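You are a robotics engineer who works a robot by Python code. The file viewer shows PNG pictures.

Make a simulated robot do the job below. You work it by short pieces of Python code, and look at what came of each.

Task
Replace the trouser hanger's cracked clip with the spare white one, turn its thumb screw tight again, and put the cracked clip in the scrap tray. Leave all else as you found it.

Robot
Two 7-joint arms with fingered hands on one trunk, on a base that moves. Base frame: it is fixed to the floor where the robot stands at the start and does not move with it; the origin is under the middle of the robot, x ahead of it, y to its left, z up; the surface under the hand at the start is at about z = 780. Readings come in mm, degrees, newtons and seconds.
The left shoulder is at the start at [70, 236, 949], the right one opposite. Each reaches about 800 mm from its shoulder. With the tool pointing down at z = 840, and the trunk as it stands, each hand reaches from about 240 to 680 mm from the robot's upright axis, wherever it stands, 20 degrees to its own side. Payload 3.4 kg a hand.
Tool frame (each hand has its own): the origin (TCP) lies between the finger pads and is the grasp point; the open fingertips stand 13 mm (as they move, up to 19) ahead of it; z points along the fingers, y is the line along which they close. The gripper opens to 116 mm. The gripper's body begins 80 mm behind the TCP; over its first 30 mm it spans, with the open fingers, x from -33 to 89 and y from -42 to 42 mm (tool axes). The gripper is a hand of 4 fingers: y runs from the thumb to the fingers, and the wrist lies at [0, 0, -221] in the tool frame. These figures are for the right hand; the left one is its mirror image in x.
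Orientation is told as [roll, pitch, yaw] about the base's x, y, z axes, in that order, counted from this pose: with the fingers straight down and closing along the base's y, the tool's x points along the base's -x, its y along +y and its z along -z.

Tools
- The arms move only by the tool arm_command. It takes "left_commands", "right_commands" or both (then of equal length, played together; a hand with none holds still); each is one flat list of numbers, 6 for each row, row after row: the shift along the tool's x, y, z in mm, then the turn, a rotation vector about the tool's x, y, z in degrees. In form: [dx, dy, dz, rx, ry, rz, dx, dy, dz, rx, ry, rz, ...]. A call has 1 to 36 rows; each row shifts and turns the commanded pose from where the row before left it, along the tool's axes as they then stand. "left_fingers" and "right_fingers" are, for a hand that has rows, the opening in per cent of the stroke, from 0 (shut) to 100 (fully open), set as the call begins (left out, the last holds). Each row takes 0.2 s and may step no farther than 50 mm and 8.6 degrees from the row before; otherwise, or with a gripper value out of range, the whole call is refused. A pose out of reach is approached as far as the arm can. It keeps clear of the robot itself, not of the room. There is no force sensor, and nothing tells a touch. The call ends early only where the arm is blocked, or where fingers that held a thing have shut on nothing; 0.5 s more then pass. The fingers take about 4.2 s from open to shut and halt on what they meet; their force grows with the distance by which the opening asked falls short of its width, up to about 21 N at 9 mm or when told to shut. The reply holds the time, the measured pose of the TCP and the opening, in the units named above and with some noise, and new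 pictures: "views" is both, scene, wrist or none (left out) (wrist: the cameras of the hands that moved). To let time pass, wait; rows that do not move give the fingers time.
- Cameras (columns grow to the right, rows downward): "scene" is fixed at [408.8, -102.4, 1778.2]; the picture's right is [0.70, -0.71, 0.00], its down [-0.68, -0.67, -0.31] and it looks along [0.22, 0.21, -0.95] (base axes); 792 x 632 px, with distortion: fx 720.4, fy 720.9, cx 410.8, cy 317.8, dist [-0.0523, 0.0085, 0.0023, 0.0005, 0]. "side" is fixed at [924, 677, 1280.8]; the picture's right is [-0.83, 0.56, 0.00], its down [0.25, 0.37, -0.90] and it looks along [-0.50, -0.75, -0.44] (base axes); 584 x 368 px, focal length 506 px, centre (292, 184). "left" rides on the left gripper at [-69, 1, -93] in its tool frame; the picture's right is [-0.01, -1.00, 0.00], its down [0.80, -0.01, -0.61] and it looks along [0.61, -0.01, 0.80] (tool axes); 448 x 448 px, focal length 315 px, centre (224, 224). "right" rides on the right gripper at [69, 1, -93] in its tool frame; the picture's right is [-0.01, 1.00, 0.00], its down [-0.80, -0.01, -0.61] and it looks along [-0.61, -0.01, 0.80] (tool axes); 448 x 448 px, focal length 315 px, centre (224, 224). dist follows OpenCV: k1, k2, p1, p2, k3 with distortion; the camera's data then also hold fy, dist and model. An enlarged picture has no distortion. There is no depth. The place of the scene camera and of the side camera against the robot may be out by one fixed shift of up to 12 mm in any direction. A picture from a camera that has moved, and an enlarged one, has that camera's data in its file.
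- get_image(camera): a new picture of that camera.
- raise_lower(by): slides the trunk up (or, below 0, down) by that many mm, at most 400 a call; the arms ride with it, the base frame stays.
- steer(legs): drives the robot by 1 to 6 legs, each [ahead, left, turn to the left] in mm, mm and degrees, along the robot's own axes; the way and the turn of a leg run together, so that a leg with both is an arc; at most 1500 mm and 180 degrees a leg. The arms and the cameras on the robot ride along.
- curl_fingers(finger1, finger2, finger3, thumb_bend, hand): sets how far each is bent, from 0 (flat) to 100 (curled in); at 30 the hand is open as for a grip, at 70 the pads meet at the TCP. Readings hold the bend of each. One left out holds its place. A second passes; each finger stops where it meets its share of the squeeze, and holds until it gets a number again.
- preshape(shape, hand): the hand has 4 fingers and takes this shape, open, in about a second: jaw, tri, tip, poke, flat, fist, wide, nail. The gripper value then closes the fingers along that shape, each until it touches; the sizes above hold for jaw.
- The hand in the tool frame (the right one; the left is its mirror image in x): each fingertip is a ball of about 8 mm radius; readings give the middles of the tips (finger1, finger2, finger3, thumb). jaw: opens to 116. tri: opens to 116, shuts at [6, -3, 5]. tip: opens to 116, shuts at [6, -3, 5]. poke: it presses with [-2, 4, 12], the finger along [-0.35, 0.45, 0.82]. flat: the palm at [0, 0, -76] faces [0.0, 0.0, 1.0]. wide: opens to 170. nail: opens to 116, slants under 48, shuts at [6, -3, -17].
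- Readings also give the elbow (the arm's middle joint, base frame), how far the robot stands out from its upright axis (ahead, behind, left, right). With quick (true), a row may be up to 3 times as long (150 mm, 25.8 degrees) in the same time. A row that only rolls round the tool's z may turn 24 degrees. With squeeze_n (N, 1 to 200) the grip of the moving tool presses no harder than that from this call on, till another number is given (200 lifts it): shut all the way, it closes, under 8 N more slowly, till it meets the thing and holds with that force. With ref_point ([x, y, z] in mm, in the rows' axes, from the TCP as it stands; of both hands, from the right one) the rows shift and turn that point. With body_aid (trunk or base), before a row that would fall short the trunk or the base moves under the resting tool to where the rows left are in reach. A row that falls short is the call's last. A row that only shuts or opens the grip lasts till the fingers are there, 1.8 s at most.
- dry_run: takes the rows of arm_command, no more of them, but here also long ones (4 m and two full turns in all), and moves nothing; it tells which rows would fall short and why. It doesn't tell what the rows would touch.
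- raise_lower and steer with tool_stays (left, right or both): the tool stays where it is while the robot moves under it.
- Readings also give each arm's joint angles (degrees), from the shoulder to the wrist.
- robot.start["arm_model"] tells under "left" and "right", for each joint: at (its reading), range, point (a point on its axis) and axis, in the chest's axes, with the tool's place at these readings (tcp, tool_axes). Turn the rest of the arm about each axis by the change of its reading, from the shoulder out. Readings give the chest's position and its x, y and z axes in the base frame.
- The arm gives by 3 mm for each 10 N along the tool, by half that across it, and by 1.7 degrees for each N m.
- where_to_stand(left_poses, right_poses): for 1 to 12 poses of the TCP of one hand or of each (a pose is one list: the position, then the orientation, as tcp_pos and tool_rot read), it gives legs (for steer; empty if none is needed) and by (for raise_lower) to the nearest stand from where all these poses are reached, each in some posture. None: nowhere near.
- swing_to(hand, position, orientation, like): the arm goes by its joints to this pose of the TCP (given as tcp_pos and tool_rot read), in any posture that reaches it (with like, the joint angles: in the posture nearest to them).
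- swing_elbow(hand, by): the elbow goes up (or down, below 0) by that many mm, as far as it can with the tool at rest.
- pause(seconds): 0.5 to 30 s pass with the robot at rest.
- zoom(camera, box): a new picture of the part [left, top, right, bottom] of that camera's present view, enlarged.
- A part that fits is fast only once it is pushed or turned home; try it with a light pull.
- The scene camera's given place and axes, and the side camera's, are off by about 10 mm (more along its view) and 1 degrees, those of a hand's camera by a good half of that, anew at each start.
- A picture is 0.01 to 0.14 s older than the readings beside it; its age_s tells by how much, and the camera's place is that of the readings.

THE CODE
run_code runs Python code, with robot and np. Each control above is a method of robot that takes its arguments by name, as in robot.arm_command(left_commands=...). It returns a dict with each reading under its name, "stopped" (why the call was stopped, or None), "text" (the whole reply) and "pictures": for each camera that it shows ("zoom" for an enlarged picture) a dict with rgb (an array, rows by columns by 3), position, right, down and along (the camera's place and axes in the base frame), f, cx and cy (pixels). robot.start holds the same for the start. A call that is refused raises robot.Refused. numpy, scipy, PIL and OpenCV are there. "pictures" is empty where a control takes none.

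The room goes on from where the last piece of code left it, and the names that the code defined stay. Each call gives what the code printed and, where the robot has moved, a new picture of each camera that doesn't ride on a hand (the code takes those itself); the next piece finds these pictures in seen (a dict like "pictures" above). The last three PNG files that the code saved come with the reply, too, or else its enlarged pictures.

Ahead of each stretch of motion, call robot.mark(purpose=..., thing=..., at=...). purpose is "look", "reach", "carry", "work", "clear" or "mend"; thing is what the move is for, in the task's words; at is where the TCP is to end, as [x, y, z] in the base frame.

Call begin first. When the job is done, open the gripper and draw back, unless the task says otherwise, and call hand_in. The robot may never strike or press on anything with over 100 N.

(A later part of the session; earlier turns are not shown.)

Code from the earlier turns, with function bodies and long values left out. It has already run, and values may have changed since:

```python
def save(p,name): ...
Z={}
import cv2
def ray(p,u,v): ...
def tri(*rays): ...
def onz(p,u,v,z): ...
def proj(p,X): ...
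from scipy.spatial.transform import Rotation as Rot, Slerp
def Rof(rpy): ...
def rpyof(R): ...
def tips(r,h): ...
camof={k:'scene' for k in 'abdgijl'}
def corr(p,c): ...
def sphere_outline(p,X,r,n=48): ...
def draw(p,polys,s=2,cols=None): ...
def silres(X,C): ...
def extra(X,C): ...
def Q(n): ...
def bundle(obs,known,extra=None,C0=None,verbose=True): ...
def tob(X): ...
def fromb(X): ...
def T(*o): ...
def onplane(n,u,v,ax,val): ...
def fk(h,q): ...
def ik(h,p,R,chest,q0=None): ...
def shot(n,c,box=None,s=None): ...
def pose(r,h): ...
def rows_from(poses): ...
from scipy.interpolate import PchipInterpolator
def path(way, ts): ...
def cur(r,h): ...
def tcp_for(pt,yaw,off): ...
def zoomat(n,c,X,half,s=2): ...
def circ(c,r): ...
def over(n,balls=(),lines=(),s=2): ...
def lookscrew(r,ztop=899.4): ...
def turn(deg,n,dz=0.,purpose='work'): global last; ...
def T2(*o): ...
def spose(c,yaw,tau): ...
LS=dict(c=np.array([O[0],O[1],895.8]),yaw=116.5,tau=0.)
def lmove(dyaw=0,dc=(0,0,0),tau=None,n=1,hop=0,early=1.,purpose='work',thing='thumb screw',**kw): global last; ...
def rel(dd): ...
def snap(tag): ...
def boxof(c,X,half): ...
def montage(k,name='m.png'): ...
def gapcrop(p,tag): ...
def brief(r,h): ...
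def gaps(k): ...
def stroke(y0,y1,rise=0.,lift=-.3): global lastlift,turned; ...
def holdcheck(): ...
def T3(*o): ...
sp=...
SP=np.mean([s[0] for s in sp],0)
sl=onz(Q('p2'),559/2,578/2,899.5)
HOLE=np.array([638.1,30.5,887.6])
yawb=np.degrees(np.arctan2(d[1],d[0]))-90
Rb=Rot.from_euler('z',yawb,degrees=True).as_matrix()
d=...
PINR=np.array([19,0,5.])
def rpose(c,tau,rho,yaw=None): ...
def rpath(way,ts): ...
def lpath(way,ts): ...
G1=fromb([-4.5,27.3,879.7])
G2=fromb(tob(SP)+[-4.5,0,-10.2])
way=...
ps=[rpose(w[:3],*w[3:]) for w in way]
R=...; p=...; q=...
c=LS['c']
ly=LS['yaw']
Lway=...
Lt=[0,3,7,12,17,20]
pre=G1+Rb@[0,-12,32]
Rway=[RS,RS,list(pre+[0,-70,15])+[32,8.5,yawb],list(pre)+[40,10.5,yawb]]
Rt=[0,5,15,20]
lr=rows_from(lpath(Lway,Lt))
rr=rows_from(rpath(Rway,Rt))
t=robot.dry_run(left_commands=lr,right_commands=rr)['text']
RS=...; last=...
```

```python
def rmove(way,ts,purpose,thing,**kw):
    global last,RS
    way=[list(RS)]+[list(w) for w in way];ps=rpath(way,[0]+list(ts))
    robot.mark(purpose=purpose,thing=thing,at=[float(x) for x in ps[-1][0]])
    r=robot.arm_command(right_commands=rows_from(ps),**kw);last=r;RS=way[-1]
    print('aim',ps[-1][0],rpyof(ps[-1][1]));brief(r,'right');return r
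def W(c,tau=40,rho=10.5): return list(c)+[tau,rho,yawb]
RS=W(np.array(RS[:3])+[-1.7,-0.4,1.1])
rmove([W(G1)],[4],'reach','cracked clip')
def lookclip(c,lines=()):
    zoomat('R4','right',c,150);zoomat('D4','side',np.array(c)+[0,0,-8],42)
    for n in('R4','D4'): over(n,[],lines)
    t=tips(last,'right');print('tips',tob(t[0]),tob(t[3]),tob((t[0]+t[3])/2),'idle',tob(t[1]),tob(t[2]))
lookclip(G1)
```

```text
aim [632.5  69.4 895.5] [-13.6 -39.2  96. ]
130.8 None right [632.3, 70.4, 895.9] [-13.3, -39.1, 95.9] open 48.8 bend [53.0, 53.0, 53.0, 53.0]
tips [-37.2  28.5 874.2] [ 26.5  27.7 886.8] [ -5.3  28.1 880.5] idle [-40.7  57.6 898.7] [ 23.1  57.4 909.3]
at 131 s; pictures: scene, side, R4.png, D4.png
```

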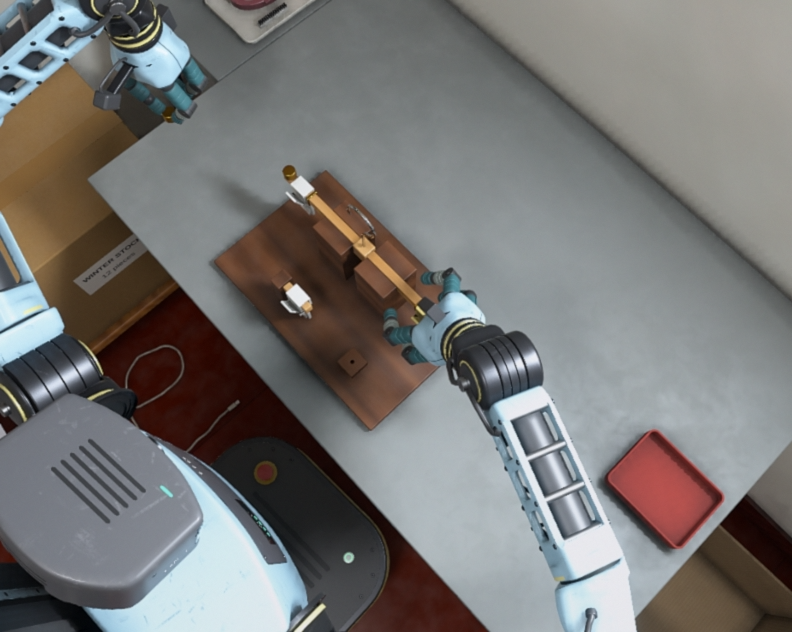

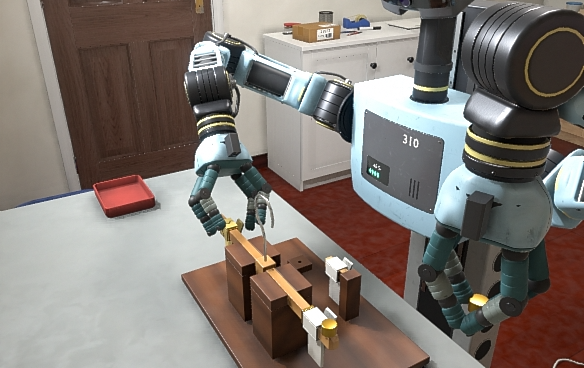

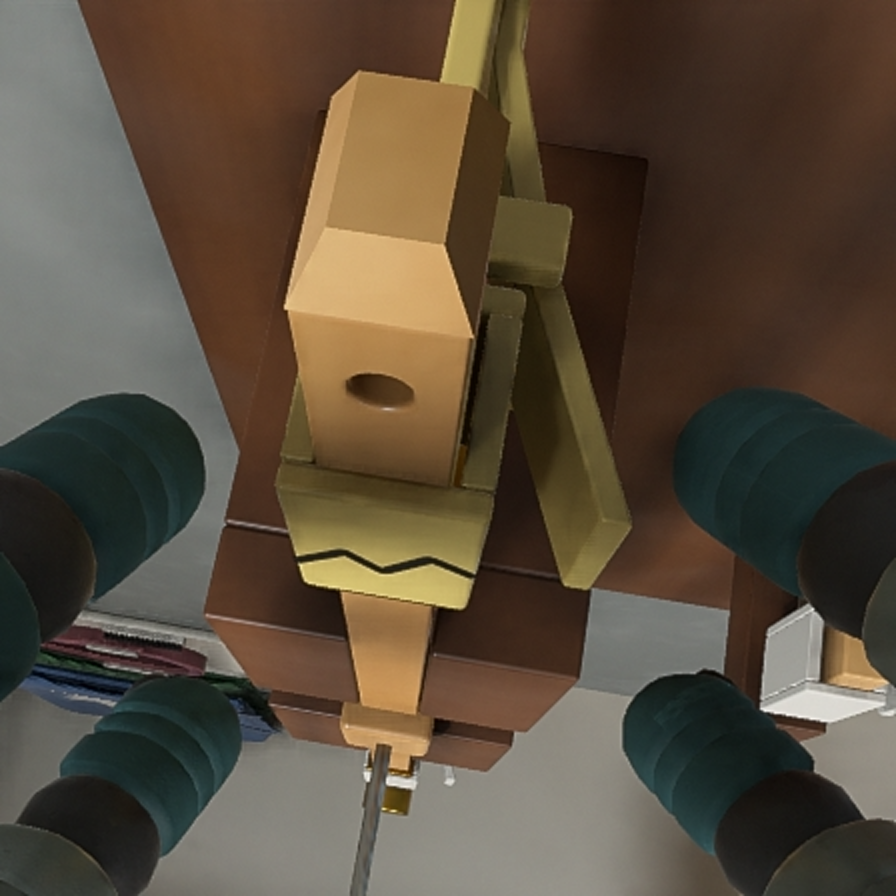

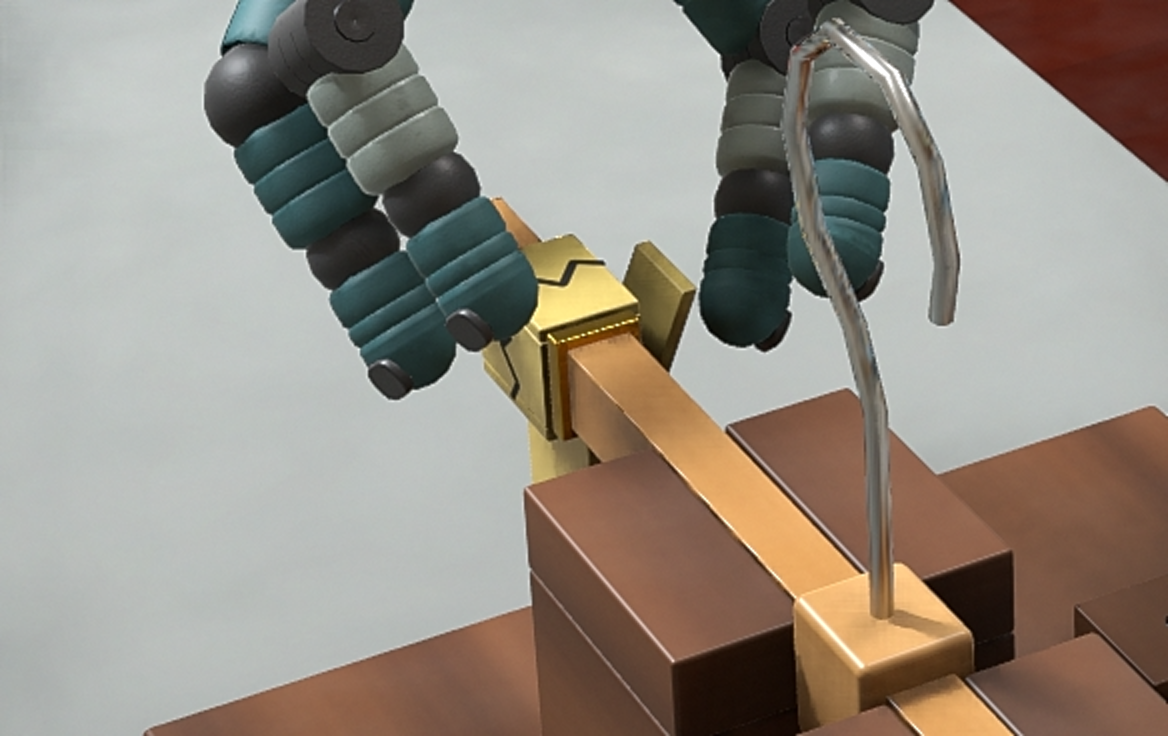

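```python
rmove([RS],[1],'reach','cracked clip',right_fingers=0,squeeze_n=11)
lookclip(G1);holdcheck()
```

```text
aim [632.5  69.4 895.5] [-13.6 -39.2  96. ]
133.8 None right [632.8, 70.4, 895.9] [-13.3, -39.1, 95.9] open 14.4 bend [65.0, 71.0, 71.0, 62.0]
tips [-19.6  27.3 879.5] [ 13.2  27.4 883.6] [ -3.2  27.3 881.6] idle [-13.3  57.8 903.4] [ -3.6  57.7 904.6]
at 134 s; pictures: scene, side, R4.png, D4.png, hold.png
```

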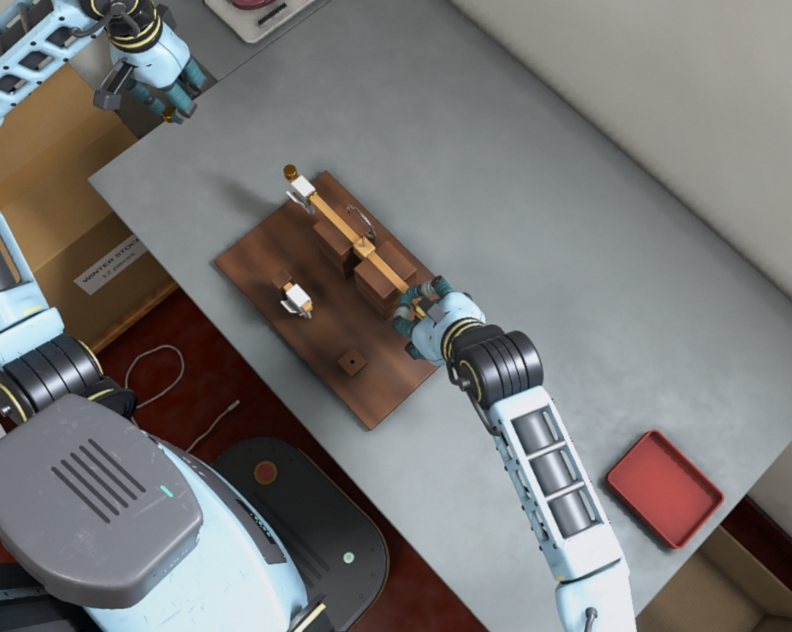

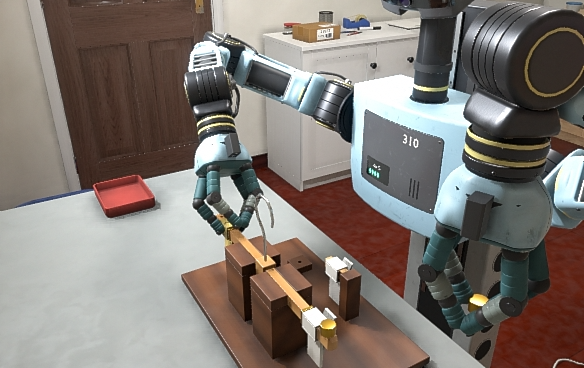

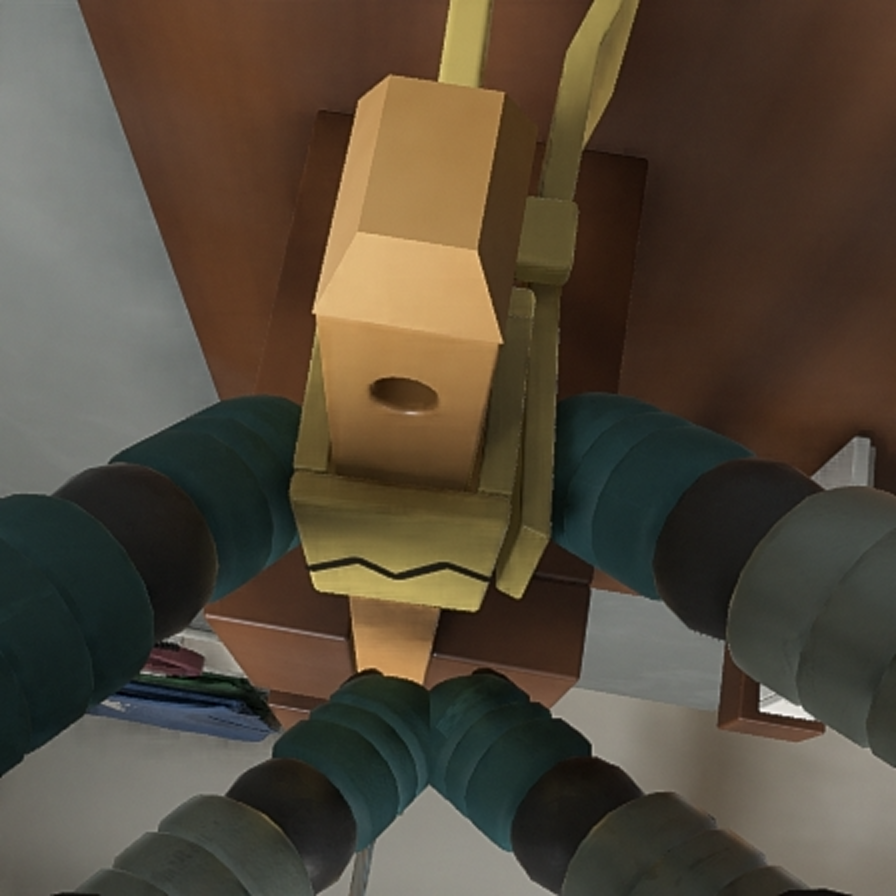

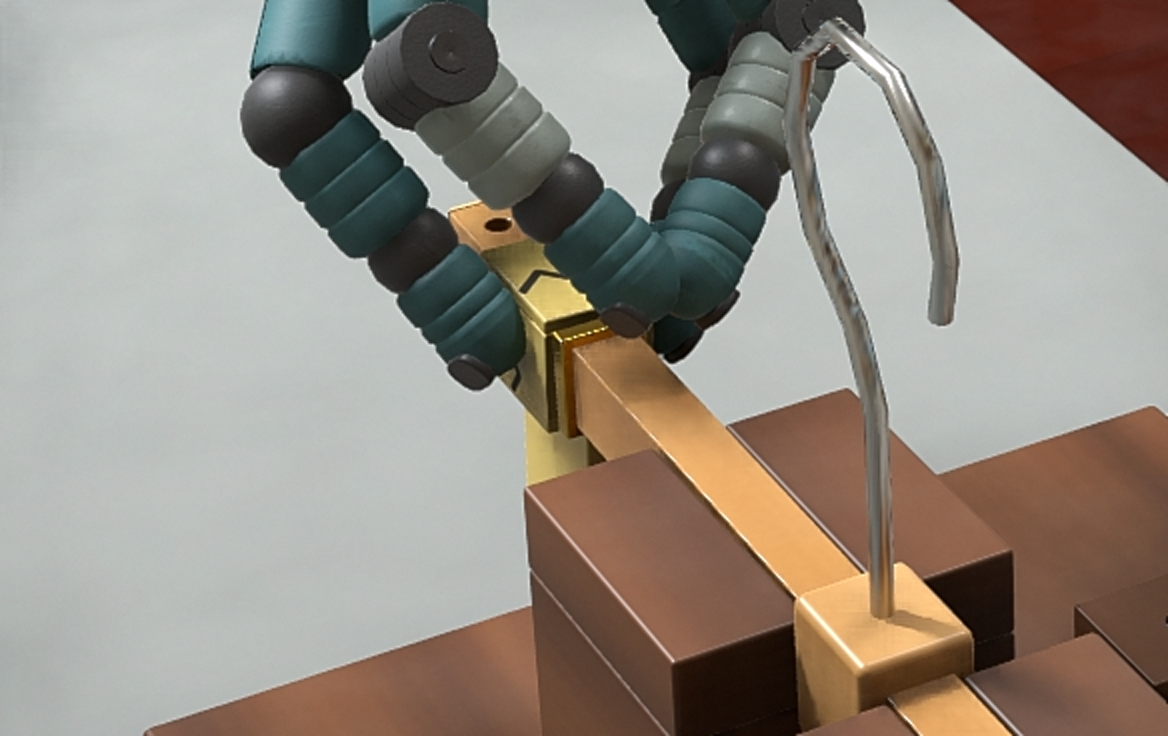

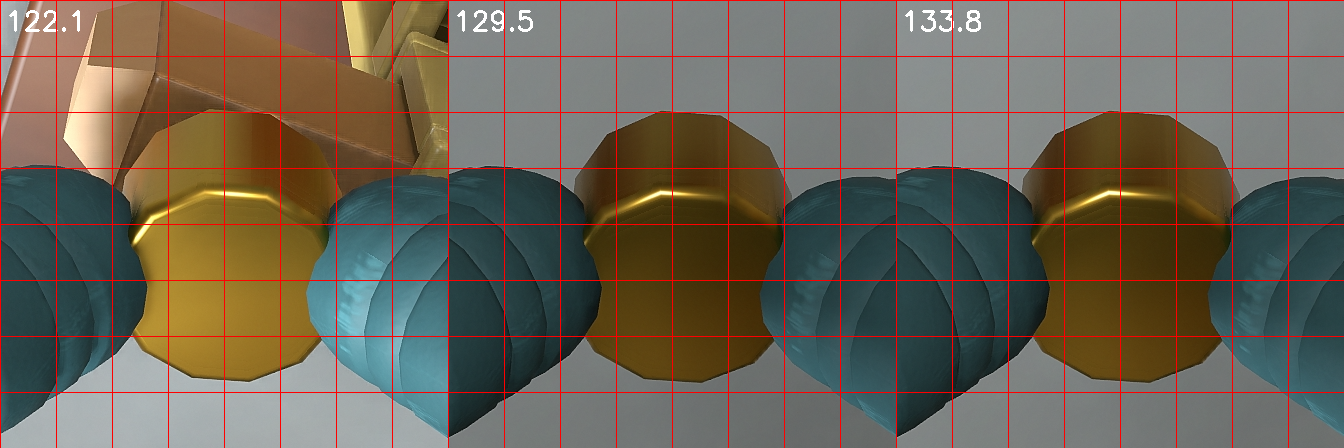

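```python
b=tob(RS[:3])
rmove([W(fromb(b+[2.0,-4,0])),W(fromb(b+[2.0,-64,0]))],[2,9],'work','cracked clip')
lookclip(RS[:3]);zoomat('D4','side',fromb([0,0,865]),50);holdcheck()
```

```text
aim [631.5   5.4 895.5] [-13.6 -39.2  96. ]
136.2 None right [630.9, 5.7, 895.3] [-13.4, -39.1, 96.0] open 14.1 bend [63.0, 71.0, 71.0, 62.0]
tips [-21.  -37.5 876.8] [ 14.4 -37.3 883. ] [ -3.3 -37.4 879.9] idle [-12.1  -6.9 902.8] [ -2.3  -7.7 904.3]
at 137 s; pictures: scene, side, R4.png, D4.png, hold.png
```

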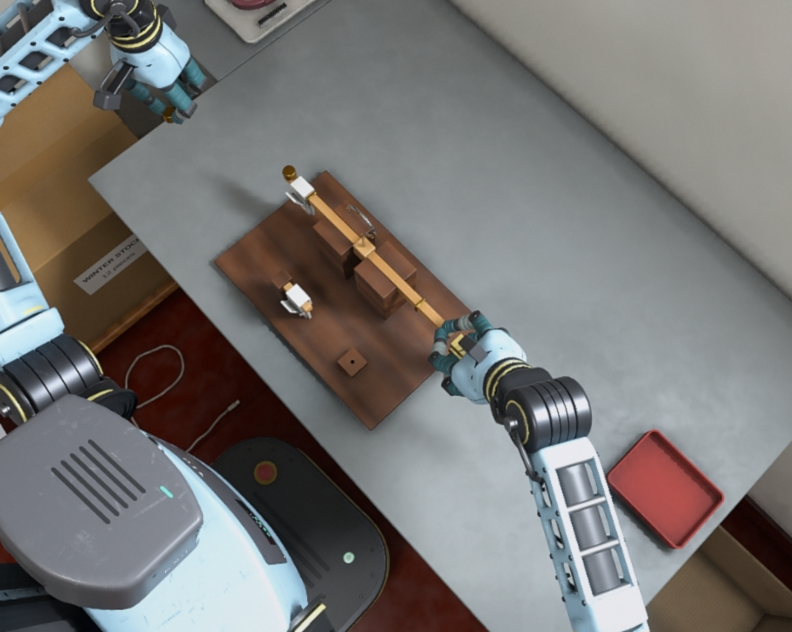

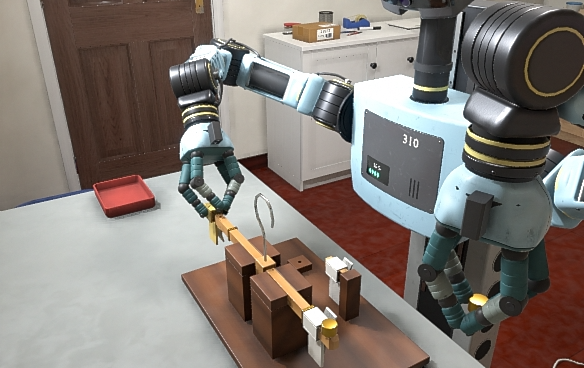

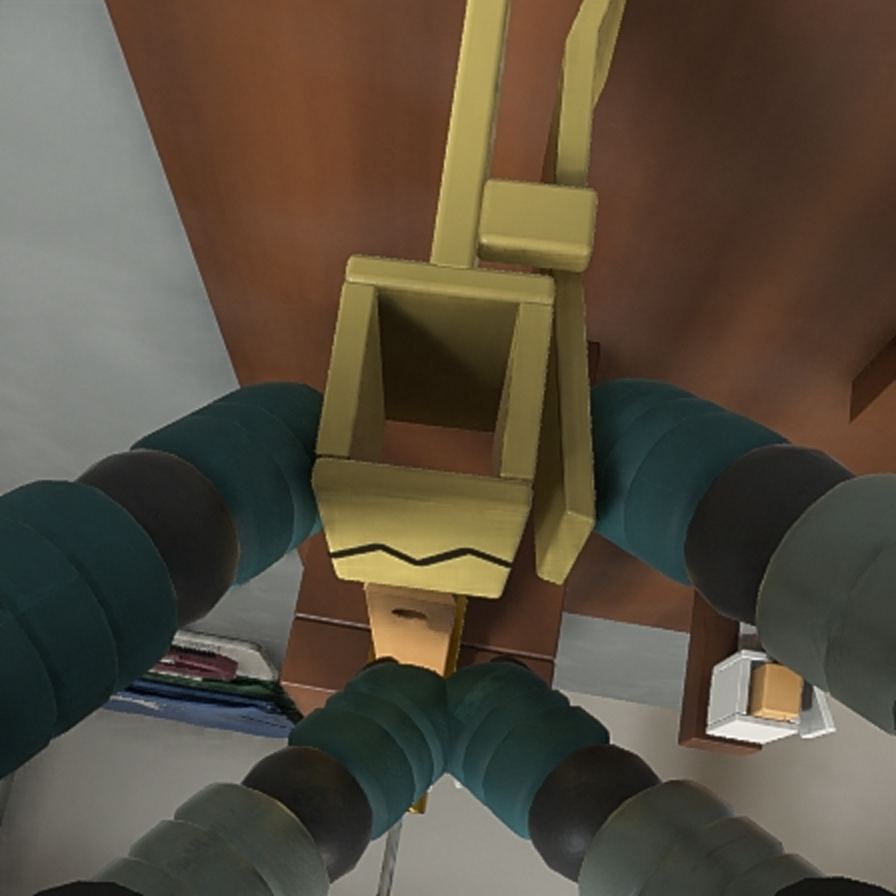

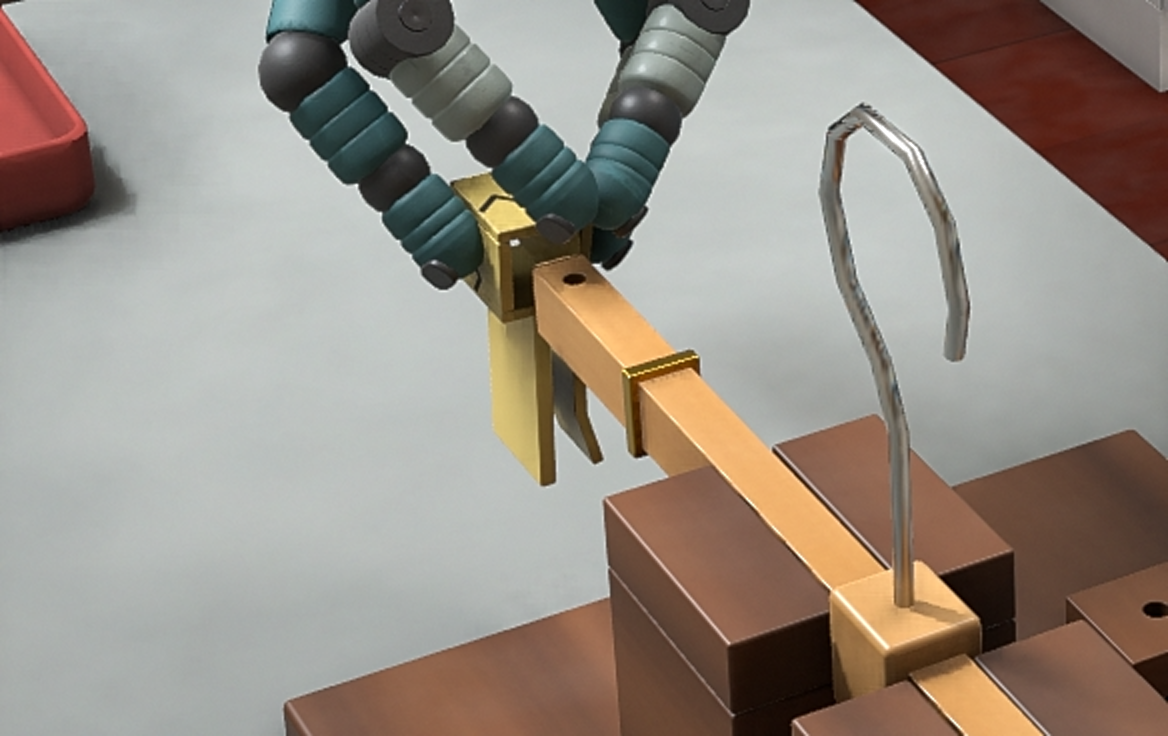

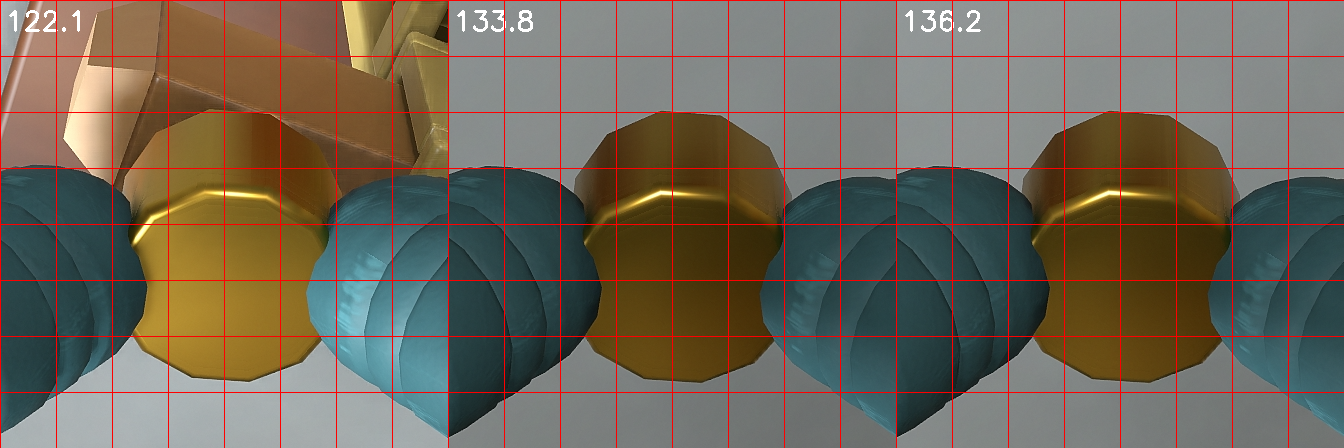

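```python
Z['R_clipoff']=Z['R4'];camof['R_clipoff']='right';RS_off=list(RS)
rmove([W([645,-90,890],32),W([688,-270,884],-12,6),W([699,-311,848],-24,4)],[3,10,14],'carry','cracked clip')
zoomat('R4','right',RS[:3],170);zoomat('D4','side',[699,-320,825],45);print(last['right_joint angles'],last['right_elbow'])
```

```text
aim [ 700.1 -291.6  844.8] [-4.4 23.9 85.5]
140.1 None right [701.8, -290.9, 843.8] [-4.5, 23.9, 85.7] open 12.5 bend [63.0, 71.0, 71.0, 62.0]
[124.6, 48.2, -120.3, 90.0, -89.2, 98.6, 37.4] [426.5, -354.3, 1053.7]
at 140 s; pictures: scene, side, R4.png, D4.png
```

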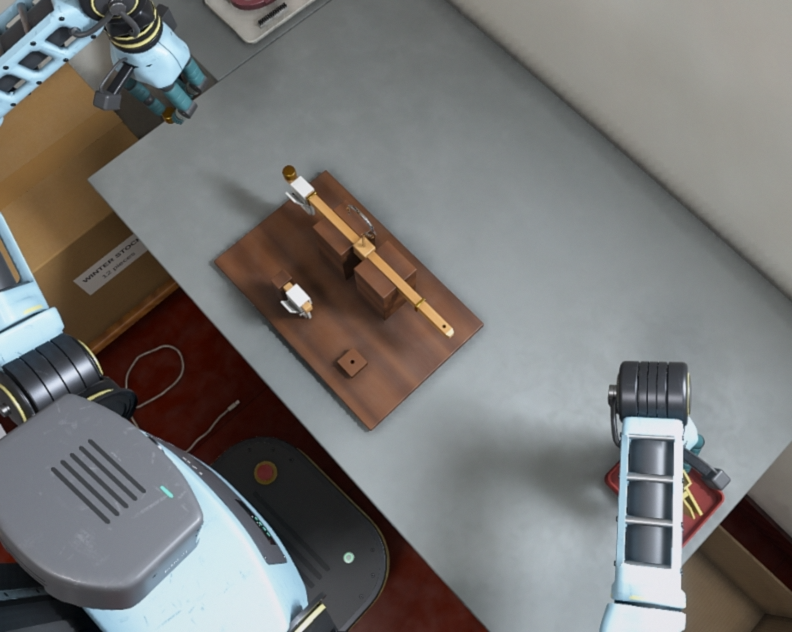

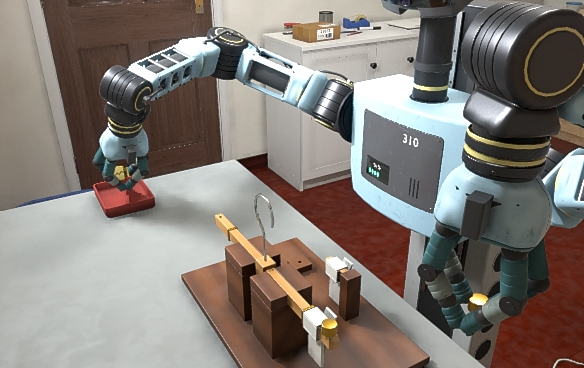

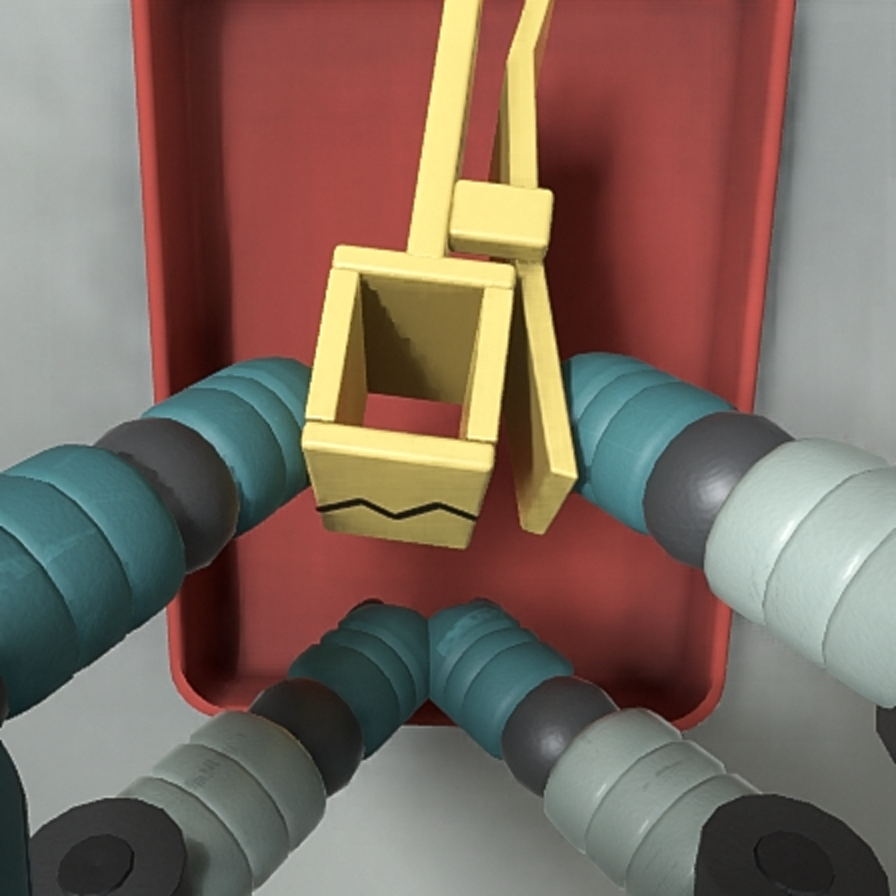

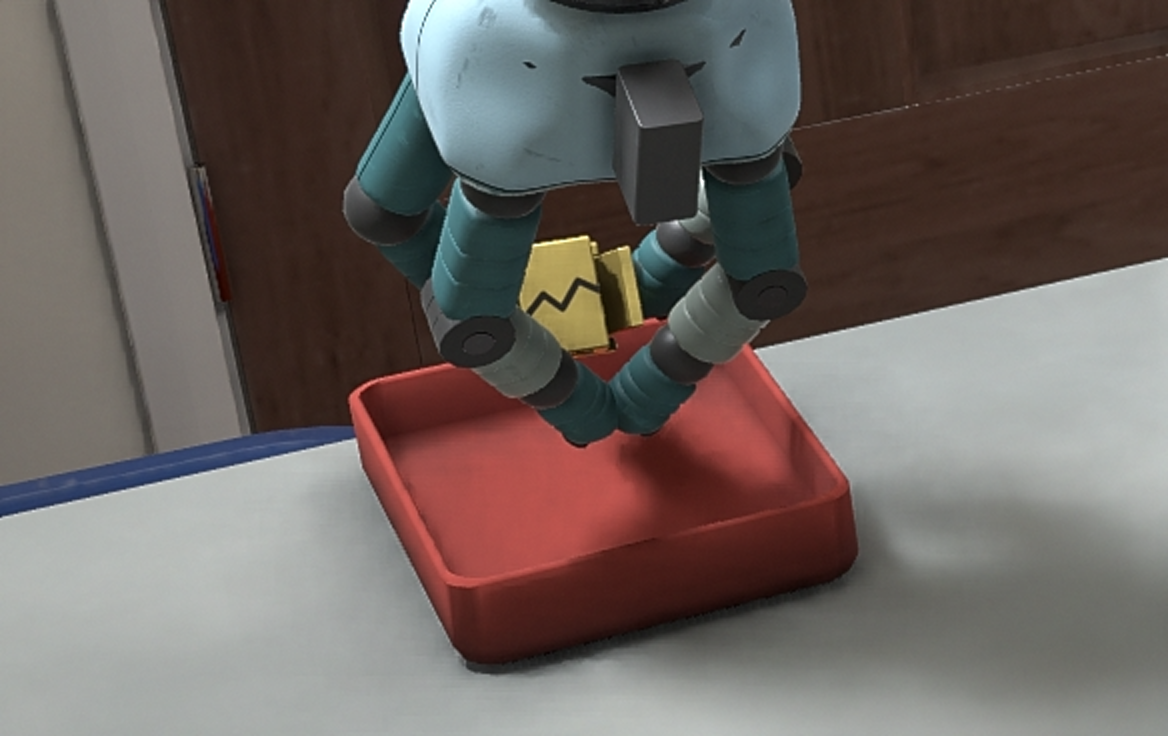

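```python
rmove([W([697,-312,819],-24,4)],[3],'carry','cracked clip')
rmove([RS],[1],'clear','cracked clip',right_fingers=42)
zoomat('R4','right',RS[:3],200);zoomat('D4','side',[699,-320,815],45);holdcheck()
```

```text
aim [ 698.1 -292.6  815.8] [-4.4 23.9 85.5]
141.3 None right [701.2, -292.0, 815.6] [-4.4, 24.0, 85.7] open 12.5 bend [63.0, 71.0, 71.0, 62.0]
aim [ 698.1 -292.6  815.8] [-4.4 23.9 85.5]
143.0 None right [701.2, -292.2, 815.6] [-4.4, 23.8, 85.8] open 49.5 bend [53.0, 53.0, 53.0, 52.0]
at 143 s; pictures: scene, side, R4.png, D4.png, hold.png
```

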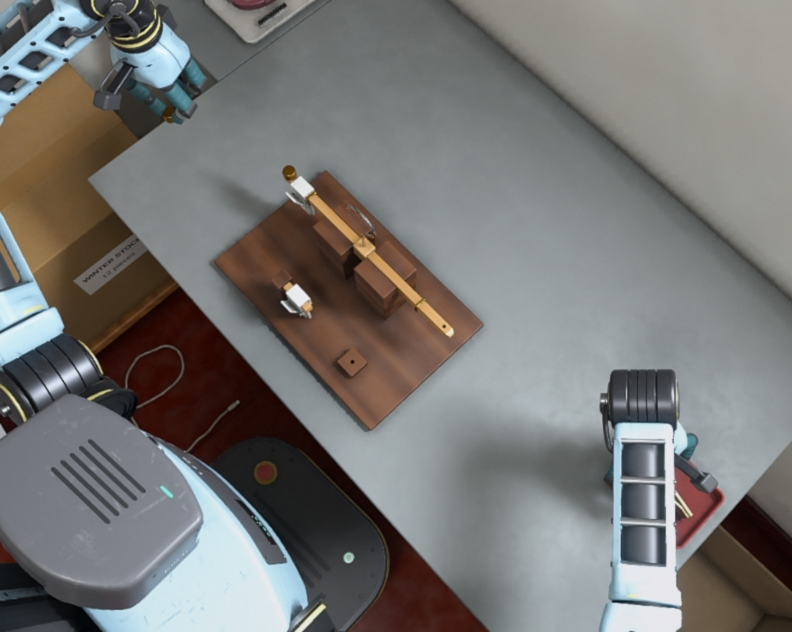

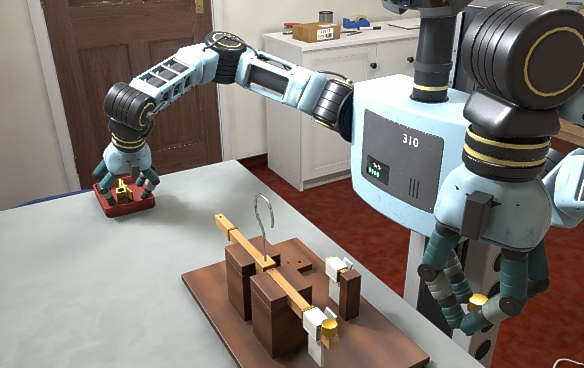

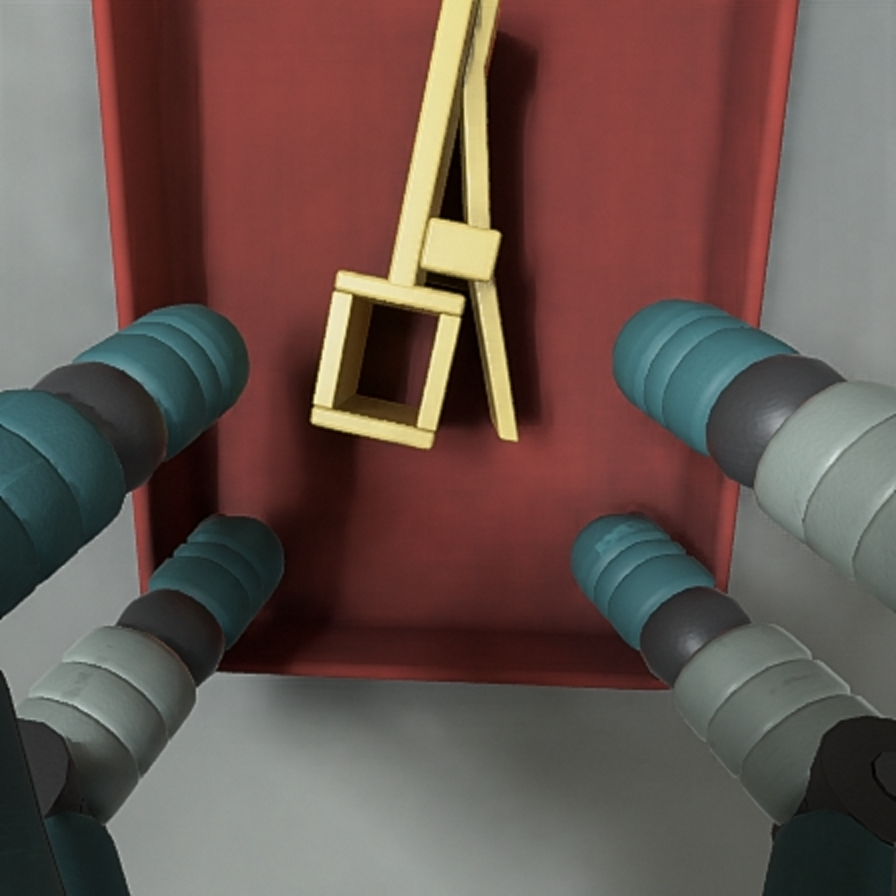

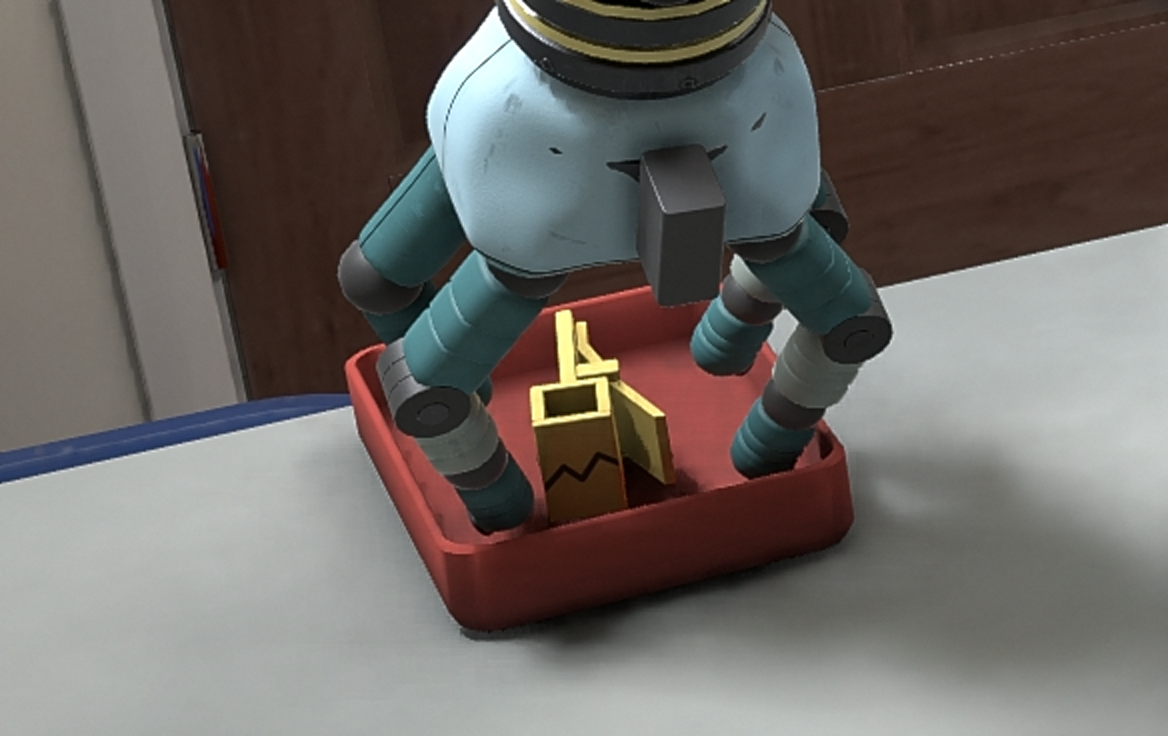

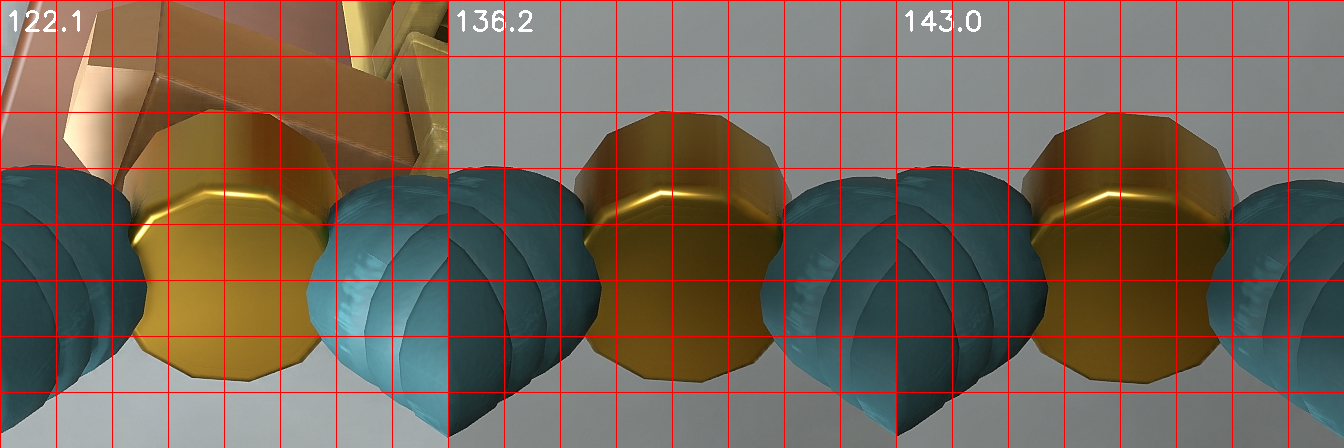

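```python
shot('a3','scene',[400,285,470,355],1);shot('b3','scene',[262,262,332,332],1);shot('c3','side',[195,200,365,300],2)
shot('d3','scene',[270,155,345,230]);shot('p3','side',[290,245,375,345])
print(cv2.phaseCorrelate(Z['b2']['rgb'][60:520,150:560].mean(2),Z['b3']['rgb'][60:520,150:560].mean(2)))
print(cv2.phaseCorrelate(Z['p2']['rgb'][260:350,240:320].mean(2),Z['p3']['rgb'][260:350,240:320].mean(2)))
```

```text
((0.08741111662664025, 0.034533390446313206), 0.7862044033115324)
((0.6339319962694319, -0.786859567658297), 0.9130044044566948)
at 143 s; pictures: a3.png, b3.png, c3.png
```

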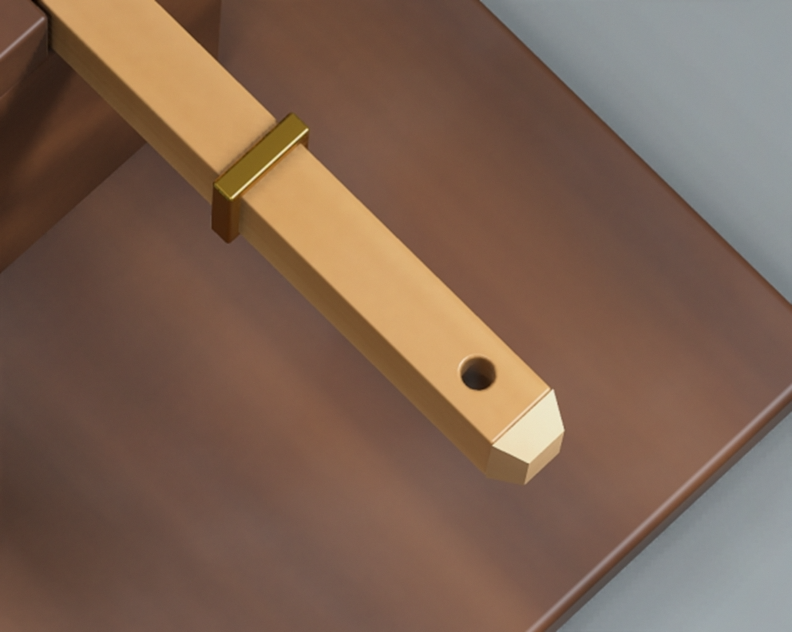

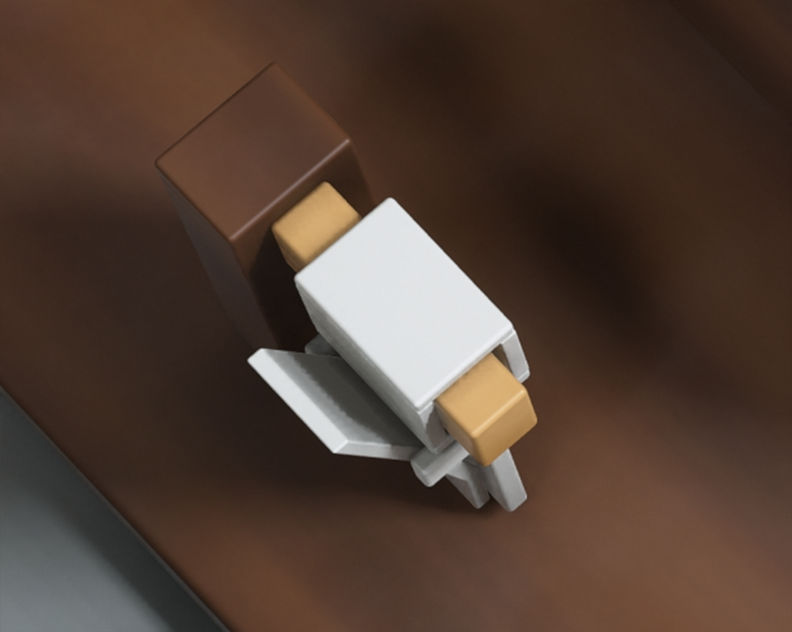

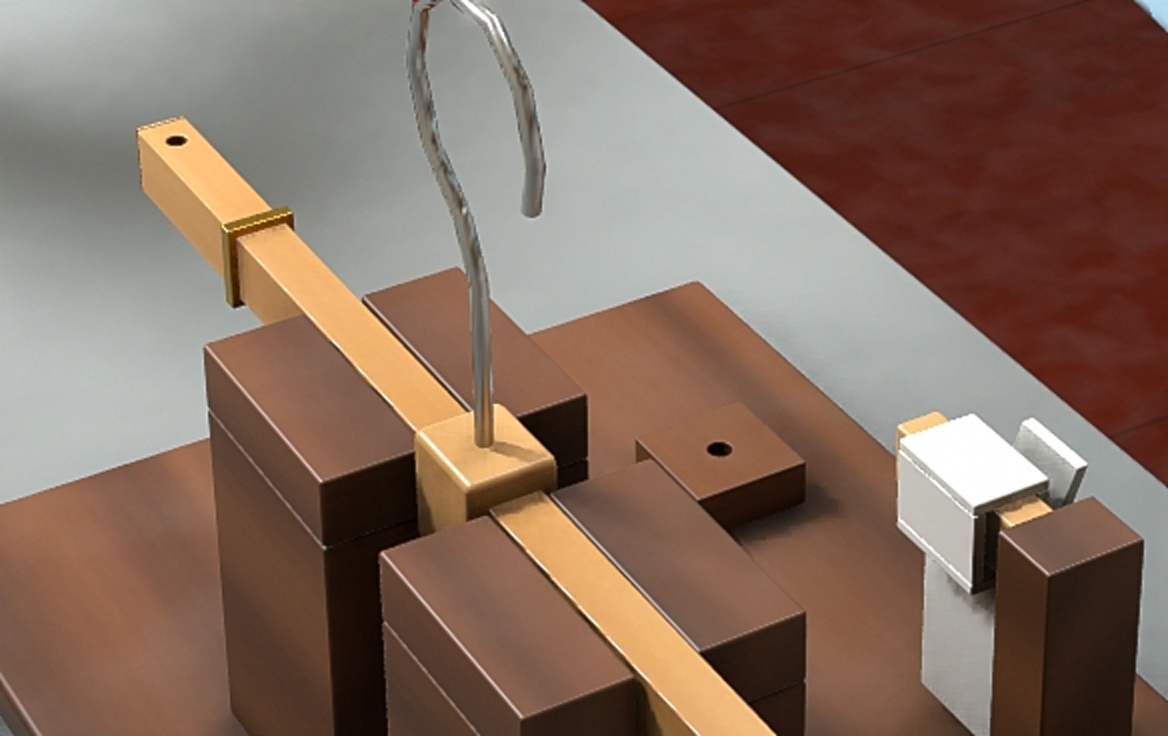

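```python
print('hole',T3(('a3',477,373),('c3',176/2,141/2)),onz(Q('c3'),88,70.5,887.5))
print('peg',[tob(T3(('b3',a,b),('c3',c/2,d/2))[0]) for a,b,c,d in[(526,392,897,425),(472,439,937,411)]])
G2=fromb(tob(SP)+[-2,0,-9.5])
pre=G2+Rb@[0,-12,30]
rmove([W([693,-295,872],-18,4),W([600,-90,925],18,2),W([545,90,915],38,2),W(pre,40,2)],[3,10,16,21],'reach','spare white clip')
shot('R4','right');zoomat('D4','side',G2+[0,0,10],60)
top=[SP+Rb@[x,y,0] for x,y in[(-9.5,-14),(9.5,-14),(9.5,14),(-9.5,14),(-9.5,-14)]]
for n in('R4','D4'): over(n,tips(last,'right'),[top])
holdcheck()
```

```text
hole (array([638.3,  29.6, 887.3]), array([0.1, 0.1])) [638.3  29.9 887.5]
peg [array([-100.2,  146.6,  860.1]), array([-110.7,  146.5,  860. ])]
aim [539.5 203.2 899.5] [ -2.6 -40.   89. ]
147.8 None right [539.1, 202.7, 900.7] [-2.5, -39.7, 89.1] open 49.5 bend [53.0, 53.0, 53.0, 52.0]
at 148 s; pictures: scene, side, R4.png, D4.png, hold.png
```

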